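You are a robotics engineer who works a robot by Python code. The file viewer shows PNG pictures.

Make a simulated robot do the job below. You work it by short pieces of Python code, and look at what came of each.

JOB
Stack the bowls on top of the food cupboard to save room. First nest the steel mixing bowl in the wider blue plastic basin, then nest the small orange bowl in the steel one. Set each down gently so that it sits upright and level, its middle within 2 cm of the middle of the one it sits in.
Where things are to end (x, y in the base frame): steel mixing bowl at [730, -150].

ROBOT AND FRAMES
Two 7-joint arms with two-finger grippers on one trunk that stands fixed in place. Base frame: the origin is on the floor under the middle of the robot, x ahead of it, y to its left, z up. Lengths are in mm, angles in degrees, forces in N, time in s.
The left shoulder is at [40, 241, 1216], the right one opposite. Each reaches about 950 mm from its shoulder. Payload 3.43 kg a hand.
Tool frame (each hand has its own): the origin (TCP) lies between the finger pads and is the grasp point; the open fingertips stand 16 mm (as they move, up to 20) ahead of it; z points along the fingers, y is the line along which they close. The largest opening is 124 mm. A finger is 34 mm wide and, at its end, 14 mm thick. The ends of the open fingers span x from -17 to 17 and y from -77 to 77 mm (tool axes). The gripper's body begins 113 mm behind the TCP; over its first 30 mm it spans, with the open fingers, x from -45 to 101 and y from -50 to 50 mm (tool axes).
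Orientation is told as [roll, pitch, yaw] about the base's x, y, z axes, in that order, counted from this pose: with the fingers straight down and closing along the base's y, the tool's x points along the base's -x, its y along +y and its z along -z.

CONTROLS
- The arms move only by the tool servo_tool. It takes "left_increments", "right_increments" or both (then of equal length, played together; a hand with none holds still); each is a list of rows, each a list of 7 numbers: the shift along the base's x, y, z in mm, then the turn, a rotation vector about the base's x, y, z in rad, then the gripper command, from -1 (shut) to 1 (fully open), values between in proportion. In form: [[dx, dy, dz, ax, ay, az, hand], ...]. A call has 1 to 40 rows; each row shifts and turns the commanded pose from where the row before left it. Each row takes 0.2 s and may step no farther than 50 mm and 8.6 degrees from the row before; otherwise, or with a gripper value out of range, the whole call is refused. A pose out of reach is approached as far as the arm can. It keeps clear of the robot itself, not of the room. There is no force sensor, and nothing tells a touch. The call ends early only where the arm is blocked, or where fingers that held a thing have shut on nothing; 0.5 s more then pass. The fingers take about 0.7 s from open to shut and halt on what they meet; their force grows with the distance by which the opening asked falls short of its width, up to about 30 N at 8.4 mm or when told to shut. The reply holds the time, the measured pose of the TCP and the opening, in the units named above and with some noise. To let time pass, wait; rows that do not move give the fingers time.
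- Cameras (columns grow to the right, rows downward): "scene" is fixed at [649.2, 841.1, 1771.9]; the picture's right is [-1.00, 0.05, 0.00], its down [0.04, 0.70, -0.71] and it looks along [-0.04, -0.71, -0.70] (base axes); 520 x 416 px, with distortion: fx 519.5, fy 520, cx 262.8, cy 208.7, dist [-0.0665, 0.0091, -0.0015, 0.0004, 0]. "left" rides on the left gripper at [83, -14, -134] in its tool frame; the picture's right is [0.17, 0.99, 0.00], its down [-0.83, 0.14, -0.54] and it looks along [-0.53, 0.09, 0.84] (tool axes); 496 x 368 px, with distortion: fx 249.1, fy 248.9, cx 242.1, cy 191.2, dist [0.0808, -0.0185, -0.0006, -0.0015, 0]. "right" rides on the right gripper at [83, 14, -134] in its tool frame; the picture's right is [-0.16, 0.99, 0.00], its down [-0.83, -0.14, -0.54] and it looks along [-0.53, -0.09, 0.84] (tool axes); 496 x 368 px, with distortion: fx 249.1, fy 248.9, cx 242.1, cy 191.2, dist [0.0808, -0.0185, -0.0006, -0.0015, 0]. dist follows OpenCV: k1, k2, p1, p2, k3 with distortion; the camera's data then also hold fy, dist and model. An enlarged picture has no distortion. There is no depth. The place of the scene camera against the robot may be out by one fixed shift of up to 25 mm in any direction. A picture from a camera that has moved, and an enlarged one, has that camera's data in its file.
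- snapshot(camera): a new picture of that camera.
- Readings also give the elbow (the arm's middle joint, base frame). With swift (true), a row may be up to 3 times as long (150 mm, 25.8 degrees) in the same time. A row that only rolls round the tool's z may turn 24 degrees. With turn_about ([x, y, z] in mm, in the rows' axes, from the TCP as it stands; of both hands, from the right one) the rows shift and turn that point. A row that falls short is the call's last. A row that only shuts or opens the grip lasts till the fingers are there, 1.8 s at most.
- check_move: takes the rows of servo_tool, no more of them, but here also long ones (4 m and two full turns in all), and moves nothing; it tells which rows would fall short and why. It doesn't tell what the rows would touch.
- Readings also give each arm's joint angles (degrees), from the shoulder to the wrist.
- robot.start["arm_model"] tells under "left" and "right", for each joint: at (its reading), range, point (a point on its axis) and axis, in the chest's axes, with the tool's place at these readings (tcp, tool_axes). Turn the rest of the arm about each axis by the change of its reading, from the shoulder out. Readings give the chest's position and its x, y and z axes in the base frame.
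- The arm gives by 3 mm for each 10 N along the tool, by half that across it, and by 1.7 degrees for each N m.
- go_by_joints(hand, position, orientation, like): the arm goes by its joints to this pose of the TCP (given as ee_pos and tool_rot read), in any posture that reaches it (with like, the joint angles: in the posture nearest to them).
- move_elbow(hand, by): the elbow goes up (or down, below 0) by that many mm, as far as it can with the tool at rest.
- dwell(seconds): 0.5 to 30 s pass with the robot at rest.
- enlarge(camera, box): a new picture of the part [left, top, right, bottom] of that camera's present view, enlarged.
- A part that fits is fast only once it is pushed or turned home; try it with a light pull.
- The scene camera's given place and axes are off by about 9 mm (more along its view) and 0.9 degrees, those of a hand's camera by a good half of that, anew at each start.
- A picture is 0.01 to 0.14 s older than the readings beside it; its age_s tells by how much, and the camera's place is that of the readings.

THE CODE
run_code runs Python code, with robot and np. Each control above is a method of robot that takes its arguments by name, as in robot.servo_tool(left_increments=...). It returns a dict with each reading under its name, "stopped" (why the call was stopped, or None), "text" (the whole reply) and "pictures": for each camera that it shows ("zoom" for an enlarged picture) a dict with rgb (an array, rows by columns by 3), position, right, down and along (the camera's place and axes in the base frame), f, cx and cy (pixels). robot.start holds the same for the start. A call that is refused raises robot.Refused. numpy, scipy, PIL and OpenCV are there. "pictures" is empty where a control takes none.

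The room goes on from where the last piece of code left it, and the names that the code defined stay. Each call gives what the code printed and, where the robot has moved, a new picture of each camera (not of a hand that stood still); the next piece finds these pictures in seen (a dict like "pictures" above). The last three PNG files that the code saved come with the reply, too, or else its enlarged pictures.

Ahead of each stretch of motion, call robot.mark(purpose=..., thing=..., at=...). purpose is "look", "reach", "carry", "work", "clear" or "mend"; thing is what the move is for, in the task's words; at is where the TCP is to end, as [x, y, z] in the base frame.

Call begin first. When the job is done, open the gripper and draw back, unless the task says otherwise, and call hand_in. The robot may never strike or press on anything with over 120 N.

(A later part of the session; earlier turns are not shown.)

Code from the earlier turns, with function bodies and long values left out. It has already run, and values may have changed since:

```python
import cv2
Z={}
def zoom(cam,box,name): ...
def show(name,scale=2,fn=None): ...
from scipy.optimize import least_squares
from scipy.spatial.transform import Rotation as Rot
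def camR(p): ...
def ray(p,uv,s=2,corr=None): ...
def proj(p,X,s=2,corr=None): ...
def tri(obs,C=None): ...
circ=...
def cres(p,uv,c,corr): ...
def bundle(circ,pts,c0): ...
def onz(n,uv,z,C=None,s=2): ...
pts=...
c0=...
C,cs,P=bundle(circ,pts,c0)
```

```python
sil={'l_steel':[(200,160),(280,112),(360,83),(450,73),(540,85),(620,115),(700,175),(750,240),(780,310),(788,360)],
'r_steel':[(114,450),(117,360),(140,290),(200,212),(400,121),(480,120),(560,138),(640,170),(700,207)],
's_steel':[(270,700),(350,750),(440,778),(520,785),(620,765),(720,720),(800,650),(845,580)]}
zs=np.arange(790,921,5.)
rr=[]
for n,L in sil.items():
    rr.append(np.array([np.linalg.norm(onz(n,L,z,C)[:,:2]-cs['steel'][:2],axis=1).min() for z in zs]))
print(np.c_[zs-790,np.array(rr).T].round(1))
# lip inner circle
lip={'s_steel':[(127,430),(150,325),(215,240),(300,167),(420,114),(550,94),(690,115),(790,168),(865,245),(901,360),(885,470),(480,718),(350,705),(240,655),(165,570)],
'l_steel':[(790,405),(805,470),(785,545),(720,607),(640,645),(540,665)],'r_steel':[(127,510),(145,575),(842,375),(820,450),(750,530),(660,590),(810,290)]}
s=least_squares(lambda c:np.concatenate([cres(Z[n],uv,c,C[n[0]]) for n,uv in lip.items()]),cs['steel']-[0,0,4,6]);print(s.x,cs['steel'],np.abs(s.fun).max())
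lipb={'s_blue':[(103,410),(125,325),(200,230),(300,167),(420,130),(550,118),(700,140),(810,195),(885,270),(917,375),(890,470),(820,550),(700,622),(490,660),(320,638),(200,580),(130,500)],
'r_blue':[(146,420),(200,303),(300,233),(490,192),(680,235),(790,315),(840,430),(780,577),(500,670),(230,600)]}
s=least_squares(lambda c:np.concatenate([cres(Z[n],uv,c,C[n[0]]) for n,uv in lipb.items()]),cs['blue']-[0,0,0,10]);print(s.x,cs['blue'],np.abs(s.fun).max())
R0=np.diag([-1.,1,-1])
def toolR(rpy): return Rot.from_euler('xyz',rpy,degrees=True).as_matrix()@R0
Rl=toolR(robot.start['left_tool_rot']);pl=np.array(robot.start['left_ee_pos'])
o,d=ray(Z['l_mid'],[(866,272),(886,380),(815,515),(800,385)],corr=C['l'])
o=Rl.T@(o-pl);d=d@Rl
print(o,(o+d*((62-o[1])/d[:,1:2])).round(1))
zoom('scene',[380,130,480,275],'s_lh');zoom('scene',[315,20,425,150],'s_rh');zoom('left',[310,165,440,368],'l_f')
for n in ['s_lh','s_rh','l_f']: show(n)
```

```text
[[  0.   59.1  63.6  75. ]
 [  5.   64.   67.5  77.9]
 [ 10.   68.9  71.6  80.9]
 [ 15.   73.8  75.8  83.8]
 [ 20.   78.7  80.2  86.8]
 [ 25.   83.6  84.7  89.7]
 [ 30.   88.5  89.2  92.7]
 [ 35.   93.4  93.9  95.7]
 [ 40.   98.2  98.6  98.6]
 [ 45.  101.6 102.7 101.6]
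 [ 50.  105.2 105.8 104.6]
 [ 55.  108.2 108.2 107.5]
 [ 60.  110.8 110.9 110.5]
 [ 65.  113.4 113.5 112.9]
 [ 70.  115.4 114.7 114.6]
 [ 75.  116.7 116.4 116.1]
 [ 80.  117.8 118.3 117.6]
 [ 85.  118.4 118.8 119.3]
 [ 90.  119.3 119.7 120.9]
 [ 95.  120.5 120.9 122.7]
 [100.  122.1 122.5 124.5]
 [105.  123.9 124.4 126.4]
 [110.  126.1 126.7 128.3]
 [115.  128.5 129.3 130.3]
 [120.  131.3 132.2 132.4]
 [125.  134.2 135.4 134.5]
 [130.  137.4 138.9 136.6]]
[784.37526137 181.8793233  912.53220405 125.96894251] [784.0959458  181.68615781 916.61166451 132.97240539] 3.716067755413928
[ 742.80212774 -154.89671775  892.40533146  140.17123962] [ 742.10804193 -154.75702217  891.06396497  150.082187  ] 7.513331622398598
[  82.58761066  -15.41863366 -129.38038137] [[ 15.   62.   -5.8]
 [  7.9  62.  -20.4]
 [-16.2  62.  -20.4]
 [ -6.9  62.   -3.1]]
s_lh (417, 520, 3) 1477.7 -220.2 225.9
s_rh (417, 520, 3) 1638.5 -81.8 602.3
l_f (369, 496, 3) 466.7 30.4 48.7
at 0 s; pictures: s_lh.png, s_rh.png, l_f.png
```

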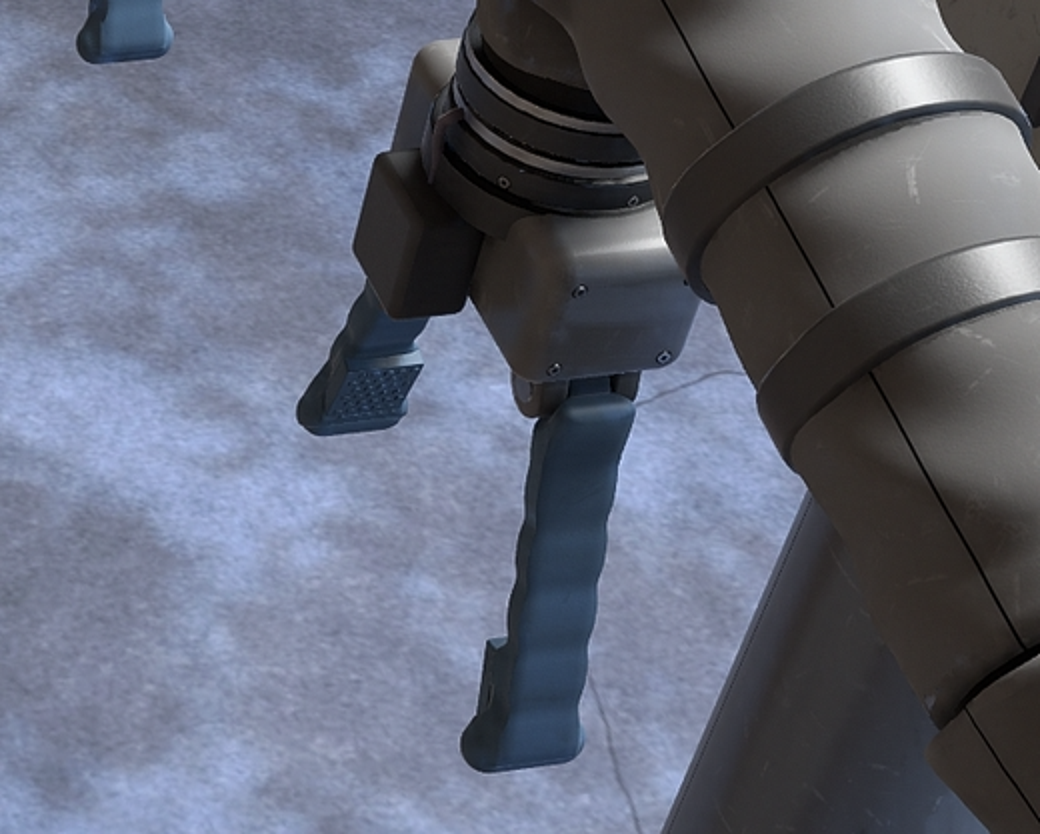

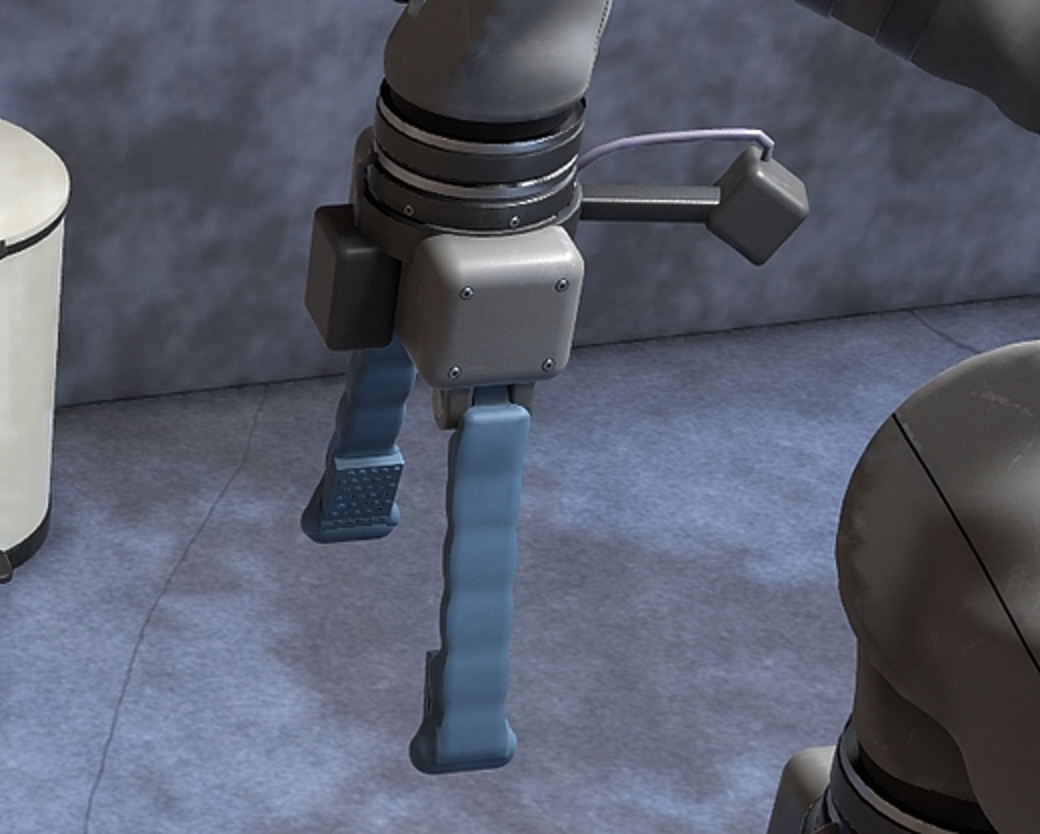

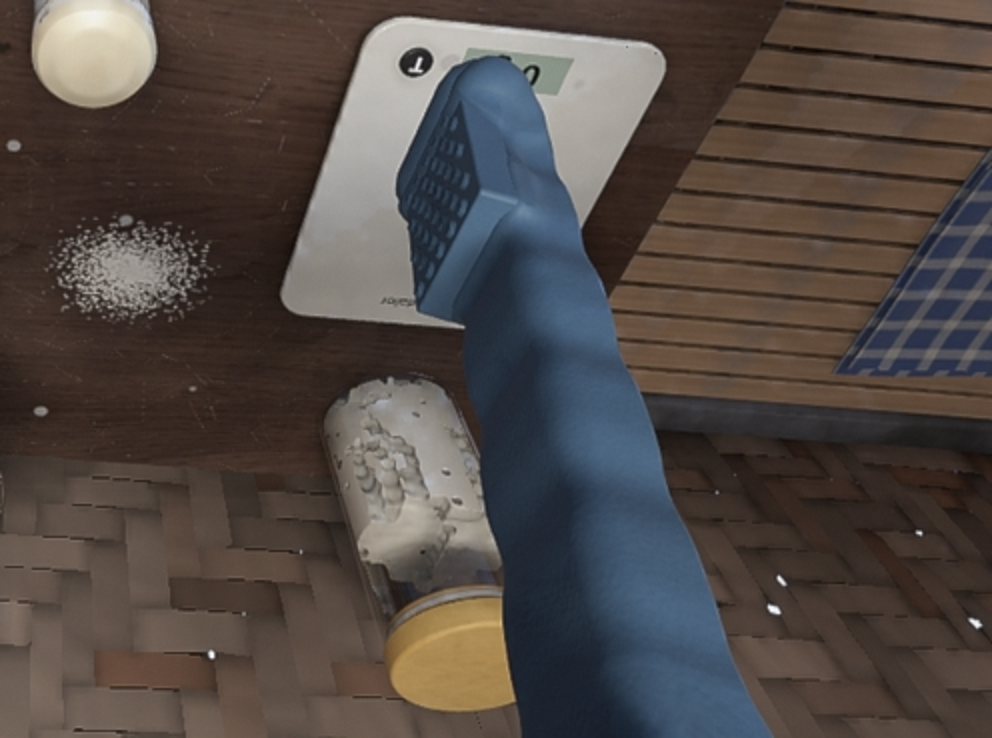

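```python
from scipy.spatial.transform import Slerp
from scipy.interpolate import BSpline
state=dict(robot.start)
def pose(h): return np.array(state[h+'_ee_pos'],float),toolR(state[h+'_tool_rot'])
def rpy(R): return Rot.from_matrix(R@R0.T).as_euler('xyz',degrees=True)
def g(w): return float(np.clip(w/62-1,-1,1))
def rimR(az,tilt,sgn):
    a=np.radians(az);t=np.radians(tilt);e=np.array([np.cos(a),np.sin(a),0]);up=np.array([0,0,1.])
    z=-(np.cos(t)*up+np.sin(t)*e);y=sgn*(np.cos(t)*e-np.sin(t)*up)
    return np.stack([np.cross(y,z),y,z],1),e
def torows(poses,grips):
    return [[*map(float,b[0]-a[0]),*map(float,Rot.from_matrix(b[1]@a[1].T).as_rotvec()),float(gg)] for a,b,gg in zip(poses[:-1],poses[1:],grips)]
def ease(n):
    u=np.linspace(0,1,n+1);return u*u*(3-2*u)
def path(ctrl,Ra,Rb,n,rot=(0,1)):
    ctrl=np.array(ctrl,float);k=min(2,len(ctrl)-1)
    t=np.r_[[0]*k,np.linspace(0,1,len(ctrl)-k+1),[1]*k];X=BSpline(t,ctrl,k)(np.linspace(0,1,600))
    L=np.r_[0,np.cumsum(np.linalg.norm(np.diff(X,axis=0),axis=1))]+np.linspace(0,1e-6,600);s=ease(n)
    Pp=np.stack([np.interp(s*L[-1],L,X[:,i]) for i in range(3)],1)
    Rs=Slerp([0,1],Rot.from_matrix([Ra,Rb]))(np.clip((s-rot[0])/(rot[1]-rot[0]),0,1)).as_matrix()
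    return list(zip(Pp,Rs))
def run(**kw):
    r=robot.servo_tool(**{k+'_increments':v for k,v in kw.items()});state.update(r);print(r['text']);return r
up=np.array([0,0,1.])
for az in (135,150,165):
    Rg,e=rimR(az,13,1)
    pg=np.array([777,180,897])+e*121;pp=np.array([737,-156,899])+e*121
    ps=[pose('left'),(pg-Rg[:,2]*90,Rg),(pg,Rg),(pg+up*130,Rg),(pp+up*130,Rg),(pp,Rg)]
    print(az,rpy(Rg).round(1),robot.check_move(left_increments=torows(ps,[0]*5))['text'])
for az in (180,195,210):
    Rg,e=rimR(az,14,-1)
    pg=np.array([502,115,832])+e*43;pp=np.array([742,-158,838])+e*43
    ps=[pose('right'),(pp+up*150,Rg),(pp,Rg)]
    print(az,rpy(Rg).round(1),robot.check_move(right_increments=torows(ps,[0]*5))['text'])
```

```text
135 [-13.   0.  45.] every row is in reach
150 [-13.   0.  60.] every row is in reach
165 [-13.   0.  75.] every row is in reach
180 [ 14.   0. -90.] every row is in reach
195 [ 14.   0. -75.] every row is in reach
210 [ 14.   0. -60.] every row is in reach
at 0 s; pictures: scene
```

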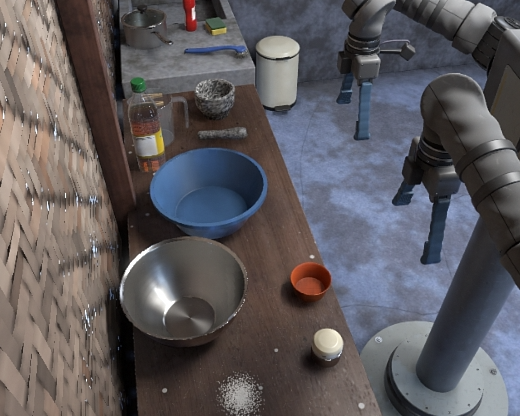

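```python
Rg,e=rimR(150,13,1)
pg=np.array([777,180,897])+e*121
pre=pg-Rg[:,2]*80
p0,Ra=pose('left')
robot.mark(purpose='reach',thing='steel mixing bowl',at=pg.tolist())
ps=path([p0,pre-Rg[:,2]*110,pre],Ra,Rg,14,rot=(0,.85))
r=run(left=torows(ps,[g(w) for w in np.interp(range(14),[0,9],[116,44])]))
cmdL=ps[-1];print(cmdL[0])
```

```text
t: 3.4
left_ee_pos: [656.4, 248.0, 975.5]
left_tool_rot: [-13.3, 0.1, 59.8]
left_grip_width: 43.9
left_joint angles: [80.2, 41.4, -74.6, 82.1, -132.2, 102.0, -112.9]
left_elbow: [332.3, 463.0, 1174.0]
right_ee_pos: [399.3, -115.4, 1122.2]
right_tool_rot: [0.1, 0.0, 6.3]
right_grip_width: 124.2
right_joint angles: [108.2, 37.4, -84.5, 118.8, -110.0, 119.9, -143.6]
right_elbow: [332.2, -439.1, 1315.7]
left joints allow a turn about the tool's z of: [60.0, -300.0]
chest position: [-0.7, -0.3, 1216.1]
chest axes: [[1.0, 0.0, 0.0], [0.0, 1.0, 0.0], [0.0, 0.0, 1.0]]
[656.62585993 249.49804217 974.94960518]
at 3 s; pictures: scene, left
```

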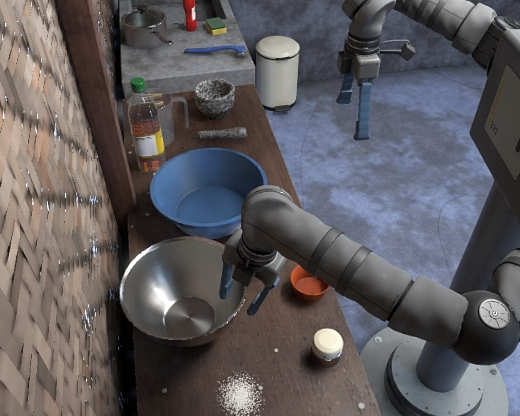

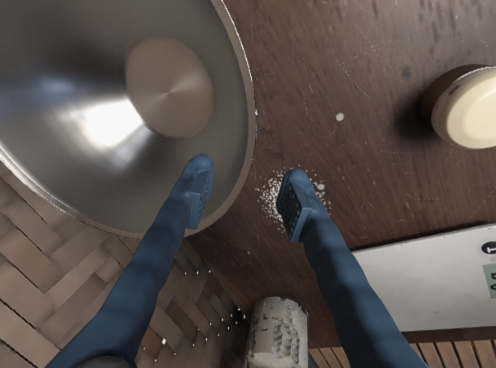

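```python
zoom('left',[0,0,350,270],'l_2')
zoom('scene',[200,225,300,325],'s_lh2')
zoom('right',[400,220,496,368],'r_lh2')
for n in ['l_2','s_lh2','r_lh2']: show(n)
print(Z['l_2']['position'],seen['left']['position'])
```

```text
l_2 (369, 496, 3) 351.9 334.0 258.7
s_lh2 (417, 520, 3) 2156.5 313.3 -67.8
r_lh2 (369, 496, 3) 651.2 -153.5 -71.7
[ 598.2  184.5 1108.5] [ 598.2  184.5 1108.5]
at 3 s; pictures: l_2.png, s_lh2.png, r_lh2.png
```

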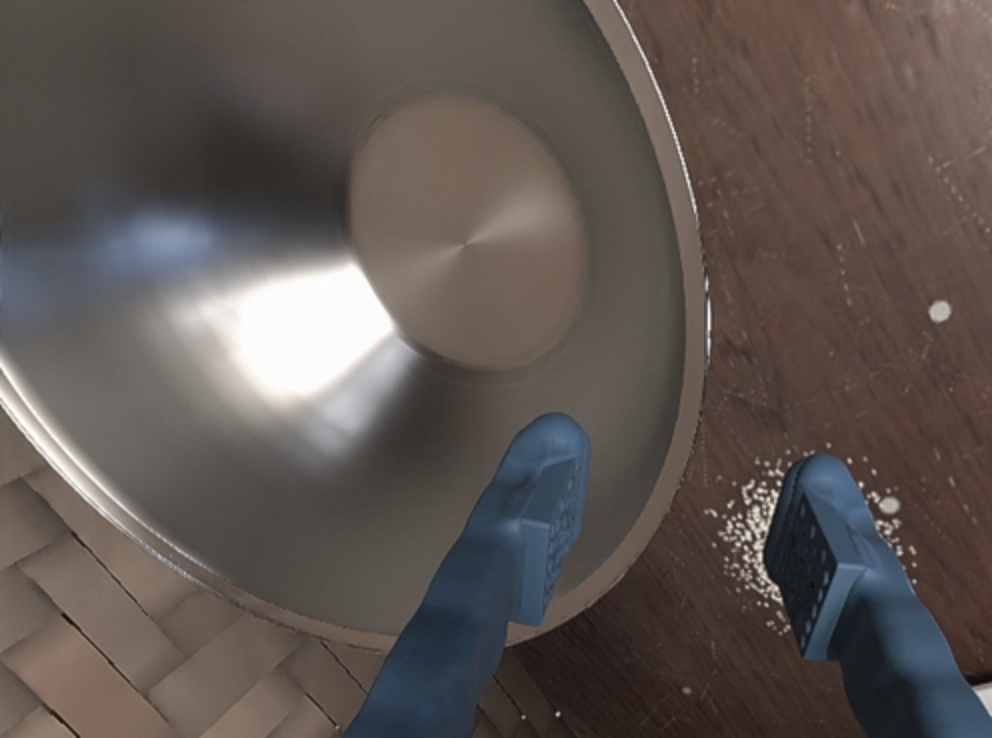

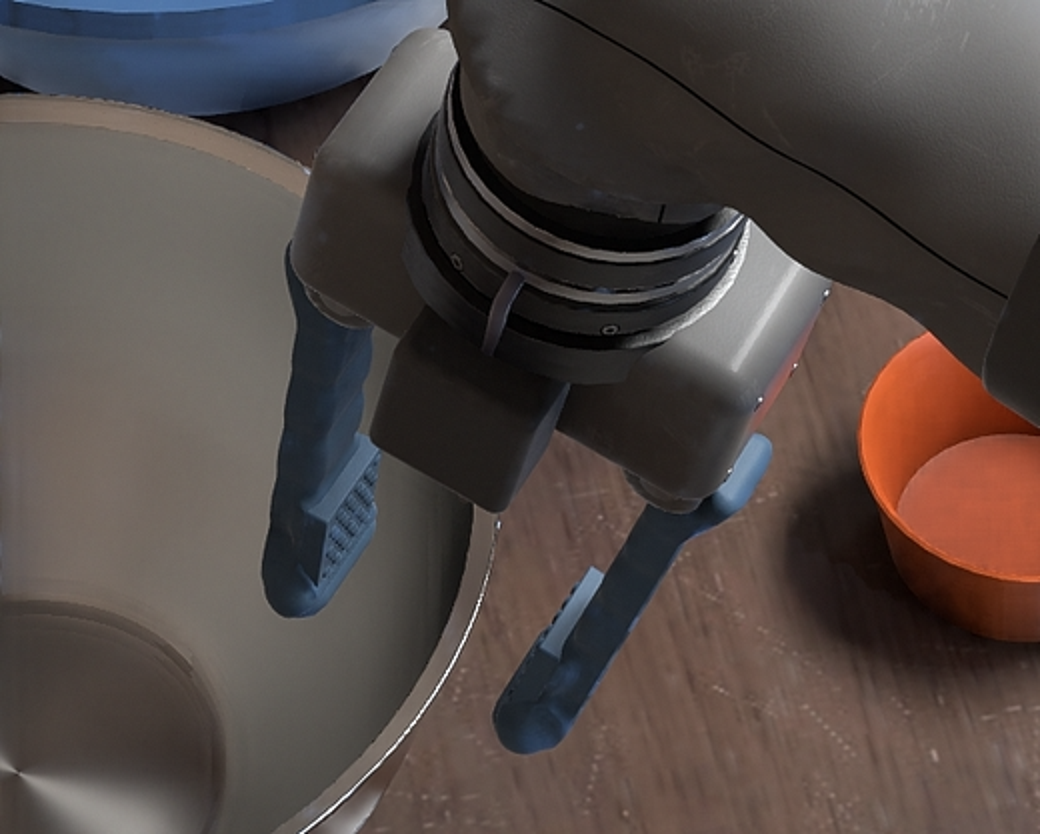

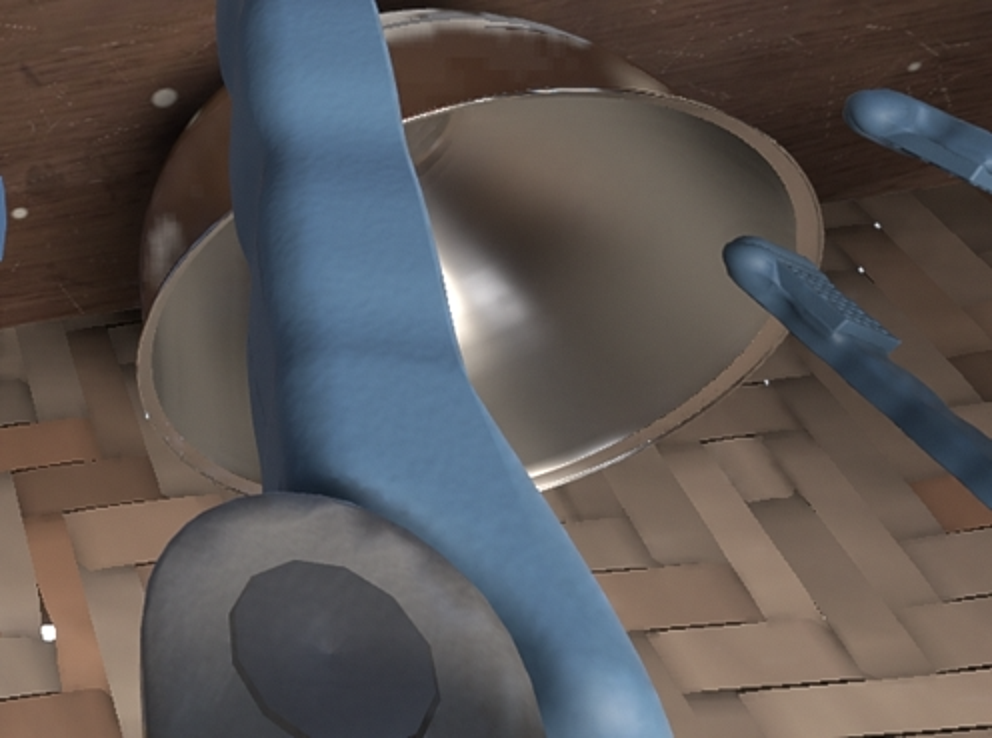

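```python
circ['steel']['l_2']=[(620,4),(662,100),(695,200),(711,310),(703,410),(675,500),(620,580),(550,630),(380,652),(300,633),(200,587),(100,517),(20,428)]
circ['lip']=dict(lip);circ['lip']['l_2']=[(587,5),(638,100),(671,200),(686,320),(676,420),(645,505),(600,568),(390,635),(300,616)]
pts['B'].append(('l_2',(939,311)));pts['C'].append(('l_2',(889,506)));pts['G'].append(('l_2',(686,690)))
pts['ctr']=[('l_2',(466,243)),('s_steel',(553,589))]
pts['pad_i-']=[('l_2',(541,625)),('s_lh2',(327,522)),('r_lh2',(900,343))]
pts['pad_i+']=[('l_2',(549,524)),('s_lh2',(379,451)),('r_lh2',(849,319))]
pts['pad_o+']=[('l_2',(839,563)),('s_lh2',(592,567))]
pts['pad_o-']=[('l_2',(804,659)),('s_lh2',(541,646))]
pts['padlow_i+']=[('l_2',(577,459)),('r_lh2',(778,262))]
c0={k:v for k,v in cs.items()};c0['lip']=cs['steel']-[0,0,4,7]
C,cs,P=bundle(circ,pts,c0)
pl,Rl=pose('left')
for k in P:
    if k.startswith('pad'): print(k,(Rl.T@(P[k]-pl)).round(1))
```

```text
rms 0.6851591332169008
s [  1.  -16.4  11. ] [ 0.04  0.1  -0.47]
l [-7.2 -3.   3.2] [ 0.04  0.83 -0.03]
r [ 2.4  0.3 -6. ] [0.31 0.22 0.4 ]
blue [ 731.5 -152.2  900.6  146.7] [3.  2.3 4.5 0.5]
steel [772.1 176.7 925.6 129.9] [2.1 1.6 4.4 0.5]
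or [499.6 111.9 846.2  45.8] [2.  1.3 4.4 0.2]
or_in [499.6 111.8 806.3  33.9] [2.  1.3 4.5 0.2]
blue_in [ 729.5 -152.   804.1   96.8] [3.4 2.6 5.1 1.7]
steel_in [773.4 179.5 804.8  53.4] [2.3 2.1 4.9 0.8]
lip [772.3 176.8 921.7 123.1] [2.1 1.6 4.4 0.5]
A [483.2  12.5 802. ]
B [587.  263.3 801.8]
C [623.3 346.3 801.9]
D [813.7 344.6 801.8]
E [428.7 392.3 802. ]
F [405.5 421.4 802. ]
G [759.6 442.8 801.8]
ctr [772.2 175.6 801.8]
pad_i- [ 681.4  247.8 1003.7]
pad_i+ [ 670.1  227.6 1002.6]
pad_o+ [623.4 253.2 991.4]
pad_o- [635.4 274.3 992.1]
padlow_i+ [672.4 225.  978. ]
pad_i- [-12.4 -27.6 -22.4]
pad_i+ [ 10.8 -27.7 -21.2]
pad_o+ [ 12.1  26.7 -22.7]
pad_o- [-12.1  26.7 -23.4]
padlow_i+ [ 11.8 -25.3   3.4]
at 3 s; pictures: none, as the robot has not moved
```

```python
for o in ([('r_lh2',(747,258)),('l_2',(554,443))],[('r_lh2',(868,112)),('l_2',(824,482))]):
    X,err=tri(o,C);print((Rl.T@(X-pl)).round(1),err)
zoom('right',[440,228,496,300],'r_lh3');zoom('left',[150,140,350,270],'l_3')
for n in ['r_lh3','l_3']: show(n)
```

```text
[  9.9 -30.9  12.7] [np.float64(0.2), np.float64(0.2)]
[11.6 30.2 11.2] [np.float64(0.9), np.float64(0.9)]
r_lh3 (369, 496, 3) 1329.3 -829.8 -186.7
l_3 (369, 496, 3) 625.2 228.3 150.0
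at 3 s; pictures: r_lh3.png, l_3.png
```

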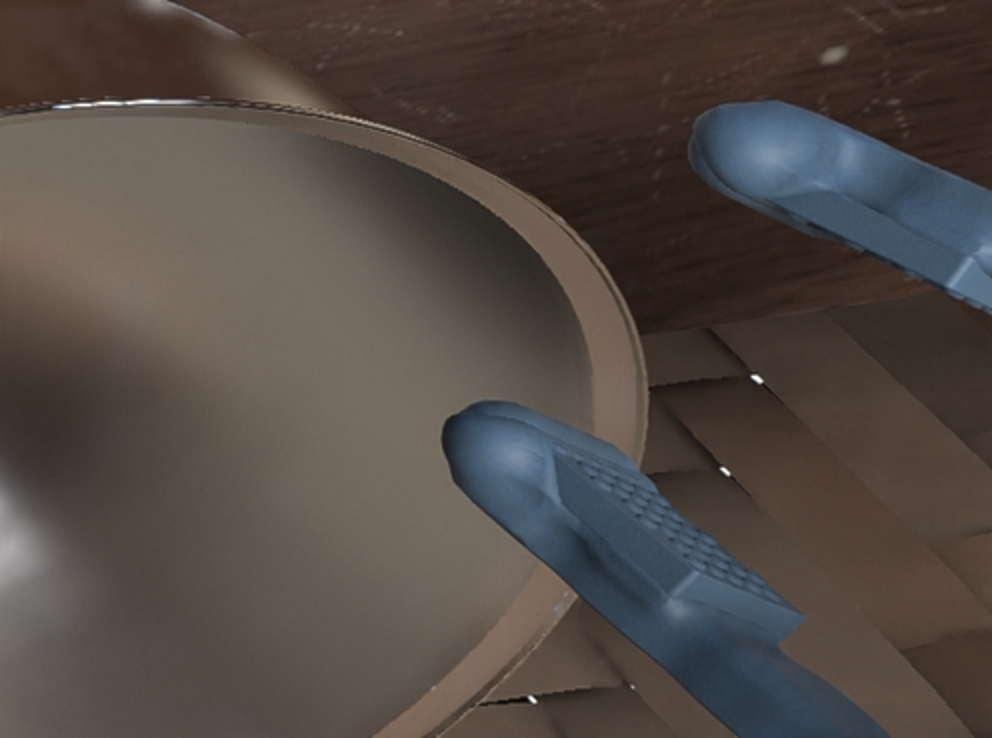

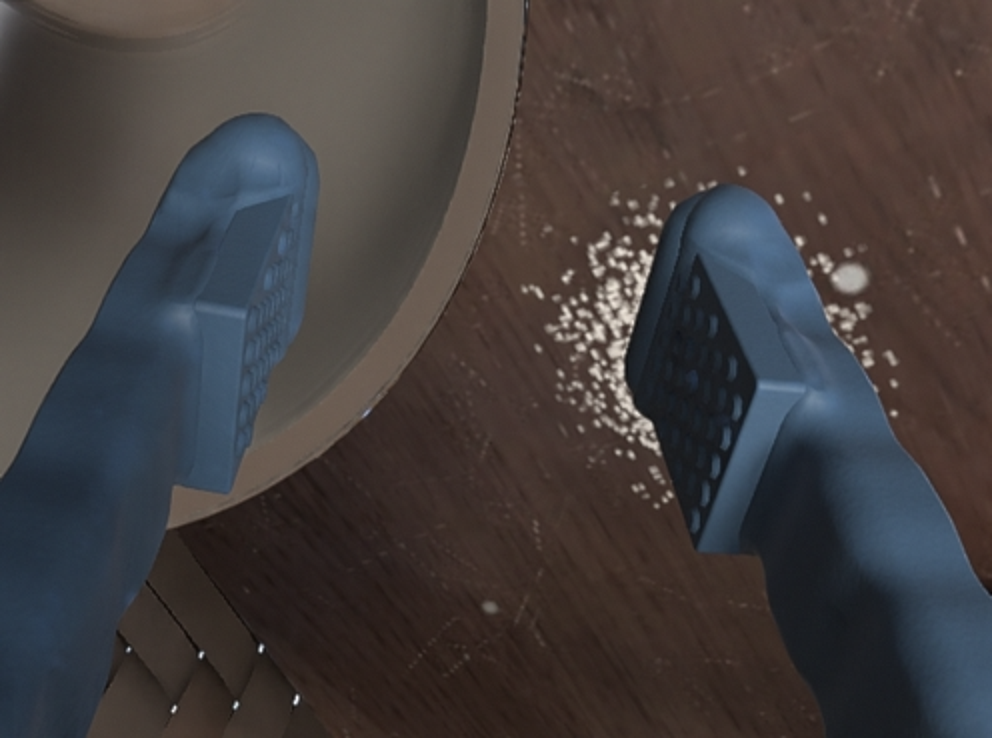

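```python
Rg,e=rimR(150,26,1)
sc=np.array([772.1,176.7,925.])
pinch=sc+e*117.2-up*32
pg=pinch-Rg[:,2]*10
d=np.array([731+5-772.1,-152-3-176.7,2])
print(pg,robot.check_move(left_increments=torows([cmdL,(pg,Rg),(pg+up*130,Rg),(pg+d+up*130,Rg),(pg+d,Rg)],[g(44)]*4))['text'])
robot.mark(purpose='reach',thing='steel mixing bowl',at=pg.tolist())
p0,Ra=pose('left')
ps=path([p0,pg],Ra,Rg,7)
rows=torows(ps,[g(44)]*5+[g(36),g(26)])+[[0,0,0,0,0,0,-1]]
r=run(left=rows)
```

```text
[666.80541718 237.49185573 901.98794046] every row is in reach
t: 5.9
left_ee_pos: [665.8, 238.3, 902.0]
left_tool_rot: [-25.7, 0.0, 60.0]
left_grip_width: 11.7
left_joint angles: [64.6, 44.7, -66.4, 88.3, -135.6, 81.8, -103.6]
left_elbow: [298.4, 478.0, 1107.6]
right_ee_pos: [399.3, -115.5, 1122.2]
right_tool_rot: [0.1, 0.0, 6.3]
right_grip_width: 124.2
right_joint angles: [108.2, 37.4, -84.5, 118.8, -110.0, 119.9, -143.6]
right_elbow: [332.2, -439.1, 1315.7]
left joints allow a turn about the tool's z of: [80.0, -290.0]
chest position: [-0.7, -0.4, 1216.1]
chest axes: [[1.0, -0.0001, 0.0], [0.0001, 1.0, 0.0001], [0.0, -0.0001, 1.0]]
at 6 s; pictures: scene, left
```

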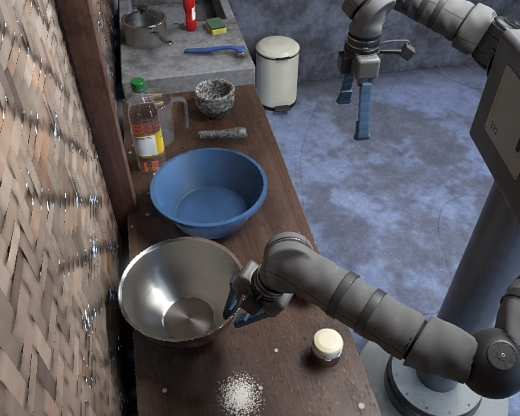

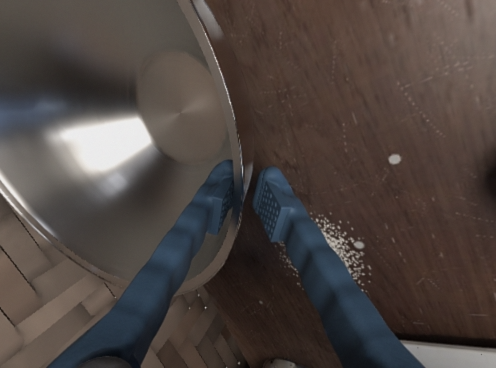

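```python
r=robot.snapshot(camera='left');print(r['text'])
zoom('left',[150,120,350,270],'l_4');zoom('right',[420,210,496,290],'r_lh4');zoom('scene',[110,225,280,355],'s_steel2')
for n in ['l_4','r_lh4','s_steel2']: show(n)
```

```text
taken
l_4 (369, 496, 3) 616.0 228.6 174.9
r_lh4 (369, 496, 3) 1189.6 -690.4 -85.6
s_steel2 (417, 520, 3) 1570.3 467.6 -40.0
at 6 s; pictures: l_4.png, r_lh4.png, s_steel2.png
```

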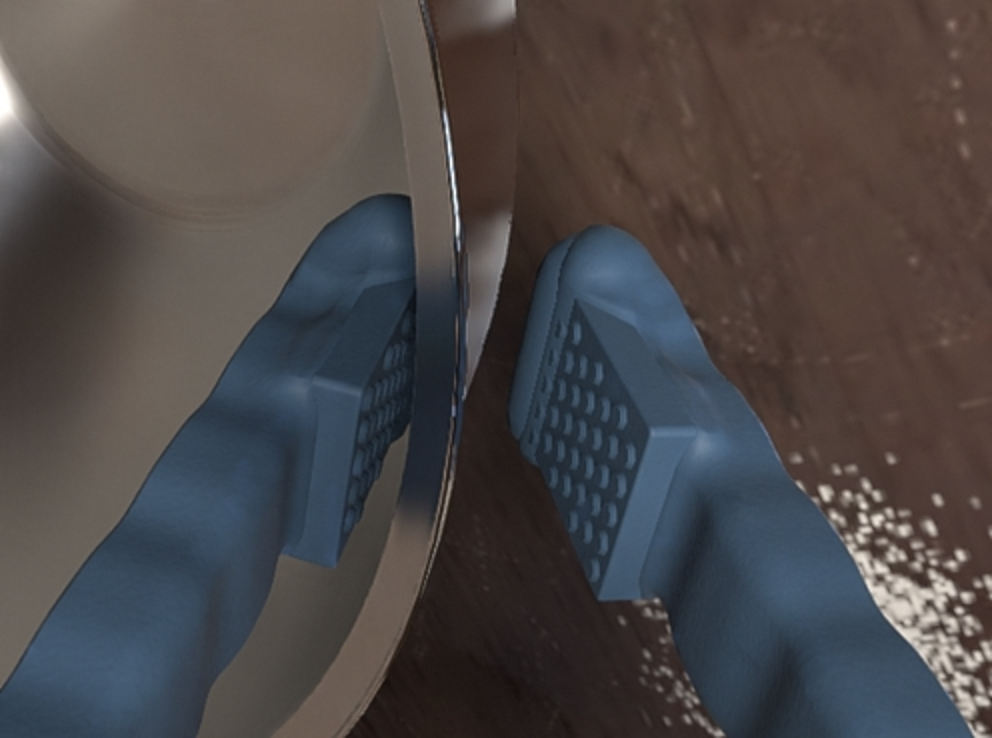

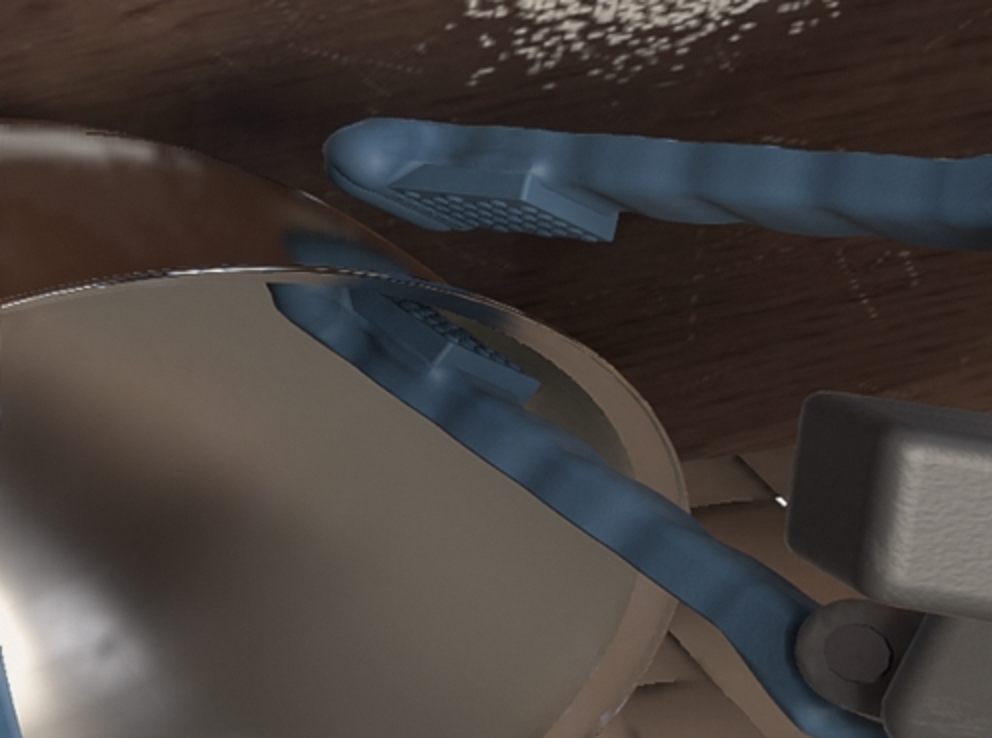

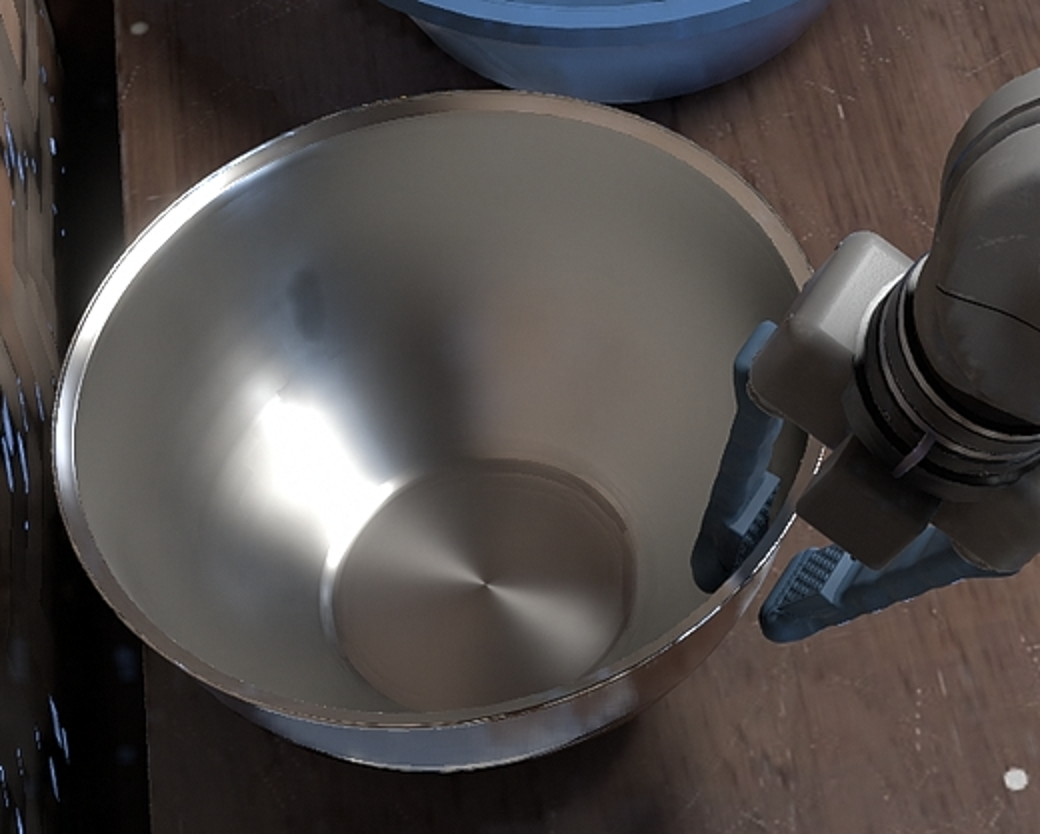

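```python
print({k:v for k,v in r.items() if k!='pictures'})
pl,Rl=pose('left')
for nm,o in {'bulb_o':[('r_lh4',(368,158)),('l_4',(608,275))],'pad_o+':[('r_lh4',(521,202)),('l_4',(650,428))],'pad_o-':[('r_lh4',(612,242)),('l_4',(598,600))],'pad_i+':[('r_lh4',(453,343)),('l_4',(362,388))],'pad_i-':[('r_lh4',(540,384)),('l_4',(335,568))],'low_o':[('r_lh4',(388,188)),('l_4',(576,300))]}.items():
    X,err=tri(o,C);print(nm,(Rl.T@(X-pl)).round(1),err)
def cres3(p,uv,c,Rr,corr,off=0):
    Rm=Rot.from_rotvec([c[3]/1000,c[4]/1000,0]).as_matrix()
    th=np.linspace(0,2*np.pi,1441)
    X=np.c_[Rr*np.cos(th),Rr*np.sin(th),np.full_like(th,off)]@Rm.T+c[:3]
    q=proj(p,X,corr=corr);q[(X-p['position'])@p['along']<10]=1e6+np.arange(1441)[(X-p['position'])@p['along']<10,None]; uv=np.array(uv,float)
    i=np.argmin(((uv[:,None]-q[None,:-1])**2).sum(2),1)
    t=q[i+1]-q[i];t/=np.linalg.norm(t,axis=1)[:,None];e=uv-q[i]
    return e[:,0]*t[:,1]-e[:,1]*t[:,0]
def fitbowl(rims,ctr,x0,H):
    def f(c):
        Rm=Rot.from_rotvec([c[3]/1000,c[4]/1000,0]).as_matrix()
        return np.concatenate([cres3(Z[n],uv,c,Rr,C[n[0]],off) for n,uv,Rr,off in rims]+[2*(proj(Z[n],c[:3]-Rm[:,2]*H,corr=C[n[0]])[0]-uv) for n,uv in ctr])
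    s=least_squares(f,np.r_[x0,0,0],loss='soft_l1',f_scale=2);nrm=Rot.from_rotvec([s.x[3]/1000,s.x[4]/1000,0]).as_matrix()[:,2]
    print('rim centre',s.x[:3].round(1),'normal',nrm.round(3),'tilt',np.degrees(np.arccos(nrm[2])).round(1),'rms',np.sqrt(np.mean(s.fun**2)).round(1));return s.x[:3],nrm
bc,bn=fitbowl([('s_steel2',[(53,440),(75,335),(130,245),(220,168),(350,108),(490,90),(620,103),(730,160),(800,245),(760,560),(660,660),(540,711),(420,727),(280,710),(160,648),(85,560)],129.9,0),
('l_4',[(428,5),(452,150),(466,300),(458,450),(420,600),(360,715)],129.9,0),('l_4',[(380,5),(407,150),(415,300),(400,490),(360,620),(290,725)],123.1,-3.9),
('r_lh4',[(5,301),(130,275),(270,266),(420,280),(540,320),(640,395),(688,490)],129.9,0)],[('s_steel2',(487,584))],sc,123.8)
for rr_,dd in((129.9,0),(123.1,3.9),(117.5,32),(115.6,41),(112.5,55)):
    print(rr_,dd,(Rl.T@(bc+e*rr_-up*(dd+rr_*(bn@e))-pl)).round(1))
```

```text
{'stopped': None, 'text': 'taken', 'taken': ''}
bulb_o [10.8 12.1  8.6] [np.float64(0.6), np.float64(0.6)]
pad_o+ [  9.6  13.2 -22.3] [np.float64(0.5), np.float64(0.5)]
pad_o- [-16.9  14.  -21.1] [np.float64(0.5), np.float64(0.5)]
pad_i+ [ 11.3 -17.3 -24.3] [np.float64(0.8), np.float64(0.8)]
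pad_i- [-14.9 -17.3 -22.8] [np.float64(0.6), np.float64(0.6)]
low_o [9.8 7.6 2.7] [np.float64(0.6), np.float64(0.6)]
rim centre [775.6 178.3 926.8] normal [0.018 0.005 1.   ] tilt 1.1 rms 5.1
129.9 0 [ -3.   -7.2 -26. ]
123.1 3.9 [ -3.  -11.6 -19.4]
117.5 32 [-3.  -4.4  8.4]
115.6 41 [-3.  -2.2 17.4]
112.5 55 [-3.   1.1 31.3]
at 6 s; pictures: none, as the robot has not moved
```

```python
a=robot.enlarge(camera='left',box=[150,120,350,270])['pictures']['zoom']['rgb'].astype(float)
print('change',np.abs(a-Z['l_4']['rgb']).mean())
robot.mark(purpose='carry',thing='steel mixing bowl',at=(pg+d).tolist())
ps=path([pg,pg+up*30],Rg,Rg,4)
r=run(left=torows(ps,[-1]*4))
zoom('left',[0,0,400,300],'l_5');zoom('right',[320,205,496,335],'r_5');zoom('scene',[110,215,280,350],'s_5')
for n in ['l_5','r_5','s_5']: show(n)
```

```text
change 7.509073491272547
t: 7.4
left_ee_pos: [666.5, 238.9, 932.6]
left_tool_rot: [-25.7, 0.0, 60.1]
left_grip_width: 10.7
left_joint angles: [67.7, 45.4, -66.5, 89.7, -134.9, 85.0, -103.8]
left_elbow: [301.3, 482.8, 1123.7]
right_ee_pos: [399.5, -115.4, 1122.2]
right_tool_rot: [0.1, 0.0, 6.3]
right_grip_width: 124.2
right_joint angles: [108.2, 37.4, -84.5, 118.8, -110.0, 119.9, -143.6]
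right_elbow: [332.2, -439.1, 1315.7]
left joints allow a turn about the tool's z of: [80.0, -290.0]
chest position: [-0.5, -0.3, 1216.1]
chest axes: [[1.0, 0.0, -0.0002], [0.0, 1.0, 0.0], [0.0002, 0.0, 1.0]]
l_5 (369, 496, 3) 315.9 295.2 232.8
r_5 (369, 496, 3) 724.4 -212.4 -38.6
s_5 (417, 520, 3) 1571.1 467.6 -17.2
at 7 s; pictures: scene, left, l_5.png, r_5.png, s_5.png
```

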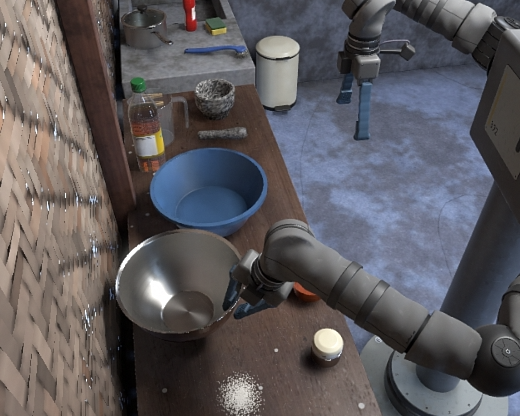

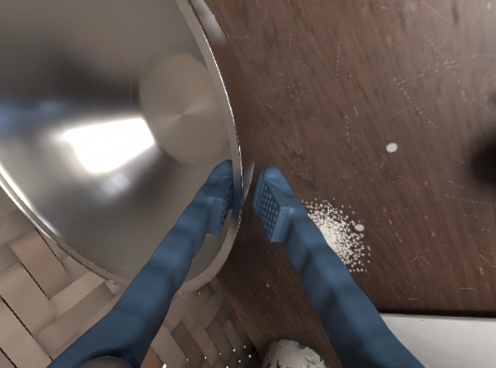

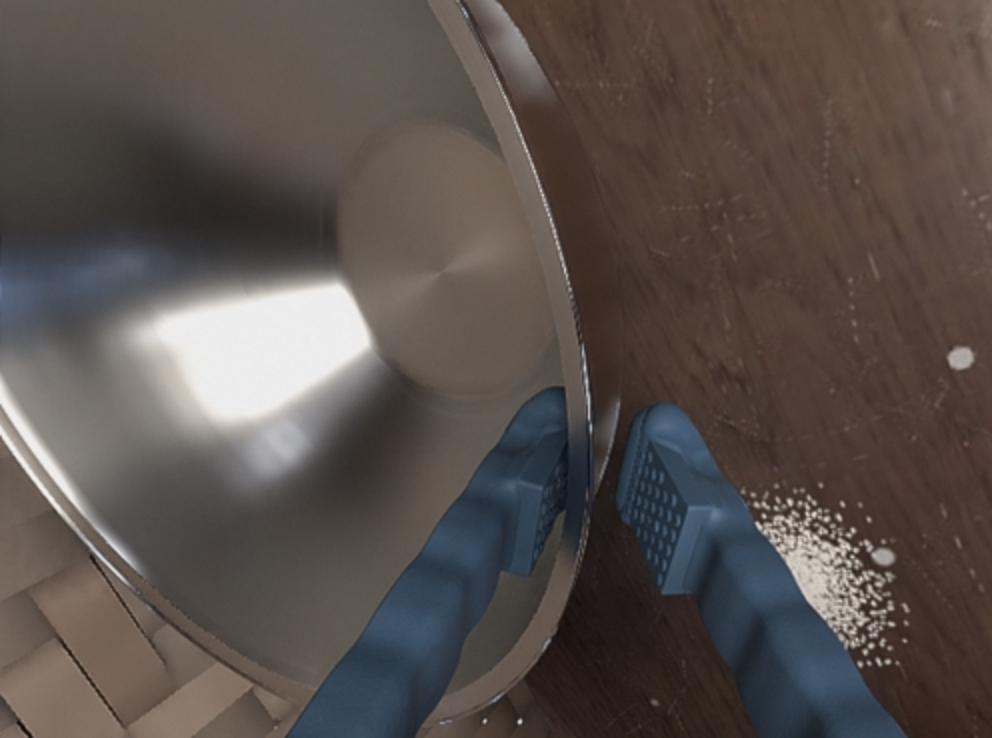

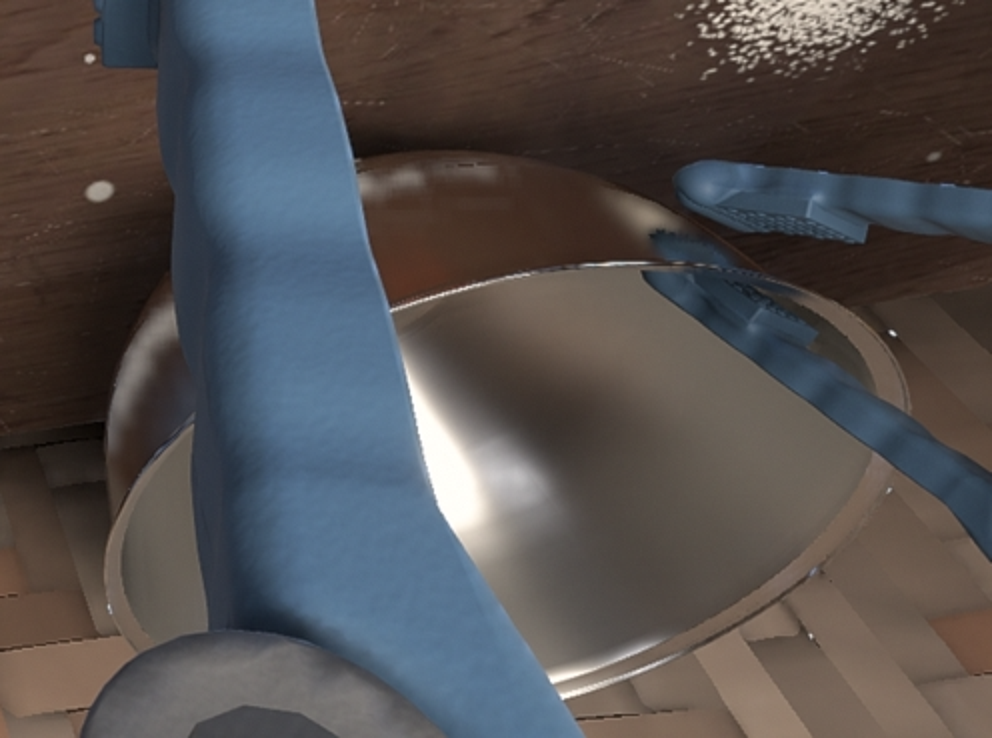

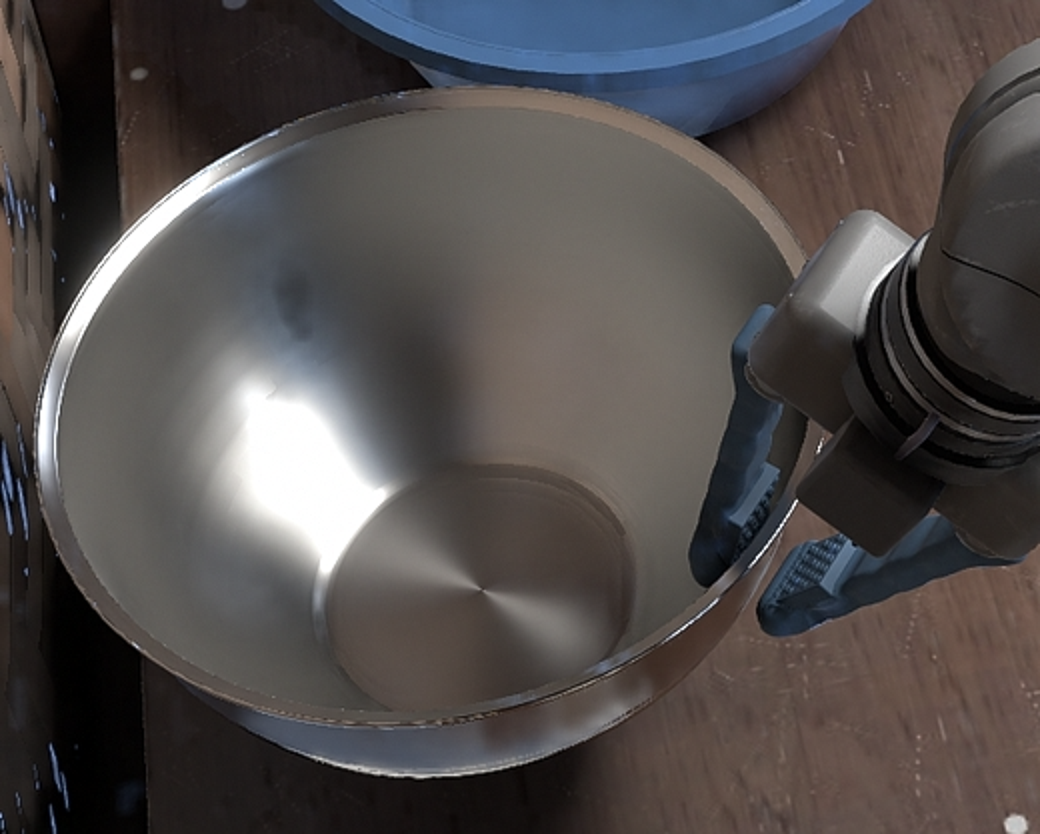

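```python
bc,bn=fitbowl([('s_5',[(35,440),(57,340),(120,240),(210,165),(350,102),(490,85),(620,100),(730,158),(795,235),(760,560),(660,655),(540,709),(420,727),(280,714),(160,662),(75,570)],129.9,0),
('l_5',[(466,5),(517,120),(563,260),(590,400),(590,510),(563,620),(520,680),(440,724),(290,706),(200,660),(100,567),(10,448)],129.9,0),
('l_5',[(431,5),(490,120),(540,260),(565,380),(550,590),(510,655),(440,694)],123.1,-3.9),
('r_5',[(105,580),(125,505),(185,427),(400,306),(500,276),(620,262),(750,272),(850,312),(905,380),(890,485),(820,570),(700,644),(580,693)],129.9,0)],[('s_5',(483,591)),('l_5',(444,272))],sc+up*28,123.8)
print('bottom',bc-bn*123.8)
```

```text
rim centre [775.4 180.5 955.4] normal [0.026 0.003 1.   ] tilt 1.5 rms 3.4
bottom [772.19670841 180.04364033 831.68021334]
at 7 s; pictures: none, as the robot has not moved
```

```python
pl,Rl=pose('left')
bn_=np.array([.022,.003,1]);bn_/=np.linalg.norm(bn_)
base_t=Rl.T@(bc-bn_*123.8-pl);n_t=Rl.T@bn_
basin=np.array([731.5,-152.2,901.5])
tl=np.radians(4.5);nd=up*np.cos(tl)-e*np.sin(tl)
Rp=Rot.from_rotvec(np.cross(bn_,nd)).as_matrix()@Rl
based=np.r_[basin[:2],804.3+54*np.sin(tl)]+e*1
pp=based-Rp@base_t
print(pp,rpy(Rp))
prof=np.array([(0,0),(54,0),(80,15),(96,39),(106,54),(112.5,69),(116,84),(123,120),(130,124)])
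pr=np.concatenate([np.linspace(a,b,6) for a,b in zip(prof[:-1],prof[1:])]);th=np.linspace(0,2*np.pi,72,endpoint=False)
def bowlpts(p,R):
    n=R@n_t;u=np.cross(n,[0,1,0]);u/=np.linalg.norm(u);v=np.cross(n,u)
    return (p+R@base_t+pr[:,None,1:2]*n+pr[:,None,0:1]*(np.cos(th)[None,:,None]*u+np.sin(th)[None,:,None]*v)).reshape(-1,3)
bp=np.array([(97,804),(137,901.5),(147,901.5),(147,890)]);bpp=np.concatenate([np.linspace(a,b,50) for a,b in zip(bp[:-1],bp[1:])])
def clear(X):
    q=np.c_[np.linalg.norm(X[:,:2]-basin[:2],axis=1),X[:,2]];return np.sqrt(((q[:,None]-bpp[None])**2).sum(2)).min()
hov=pp+up*45
ps=path([pl,np.r_[pl[:2]+[-10,0],1052],np.r_[hov[:2],1052],hov],Rl,Rp,19,rot=(.3,1))
print([round(clear(bowlpts(*q))) for q in ps],clear(bowlpts(pp,Rp)))
rows=torows(ps,[-1]*19)
ck=robot.check_move(left_increments=rows+[[0,0,-45,0,0,0,-1]])['text'];print(ck)
if ck=='every row is in reach' and min(clear(bowlpts(*q)) for q in ps)>18:
    robot.mark(purpose='carry',thing='steel mixing bowl',at=pp.tolist())
    r=run(left=rows)
    zoom('left',[0,0,400,300],'l_6');zoom('right',[150,190,320,345],'r_6');zoom('scene',[135,120,285,245],'s_6')
    for n in ['l_6','r_6','s_6']: show(n)
```

```text
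[629.28951754 -97.19665264 916.63720939] [-22.20880077  -0.78026728  60.01508704]
[74, 75, 76, 78, 80, 80, 73, 61, 52, 46, 45, 42, 38, 38, 40, 44, 40, 31, 25, 24] 6.3960838587065005
every row is in reach
t: 11.7
left_ee_pos: [629.4, -97.2, 962.2]
left_tool_rot: [-22.5, -0.9, 59.8]
left_grip_width: 10.7
left_joint angles: [81.4, 6.0, -82.3, 77.0, -142.9, 93.1, -77.2]
left_elbow: [404.3, 247.4, 1165.0]
right_ee_pos: [399.4, -115.5, 1122.2]
right_tool_rot: [0.1, 0.0, 6.3]
right_grip_width: 124.2
right_joint angles: [108.2, 37.4, -84.5, 118.8, -110.0, 119.9, -143.6]
right_elbow: [332.2, -439.1, 1315.7]
left joints allow a turn about the tool's z of: [110.0, -260.0]
chest position: [-0.5, -0.4, 1216.1]
chest axes: [[1.0, 0.0, -0.0001], [0.0, 1.0, 0.0], [0.0001, 0.0, 1.0]]
l_6 (369, 496, 3) 315.9 295.2 232.8
r_6 (369, 496, 3) 607.3 264.5 2.8
s_6 (417, 520, 3) 1726.9 436.6 296.0
at 12 s; pictures: scene, left, l_6.png, r_6.png, s_6.png
```

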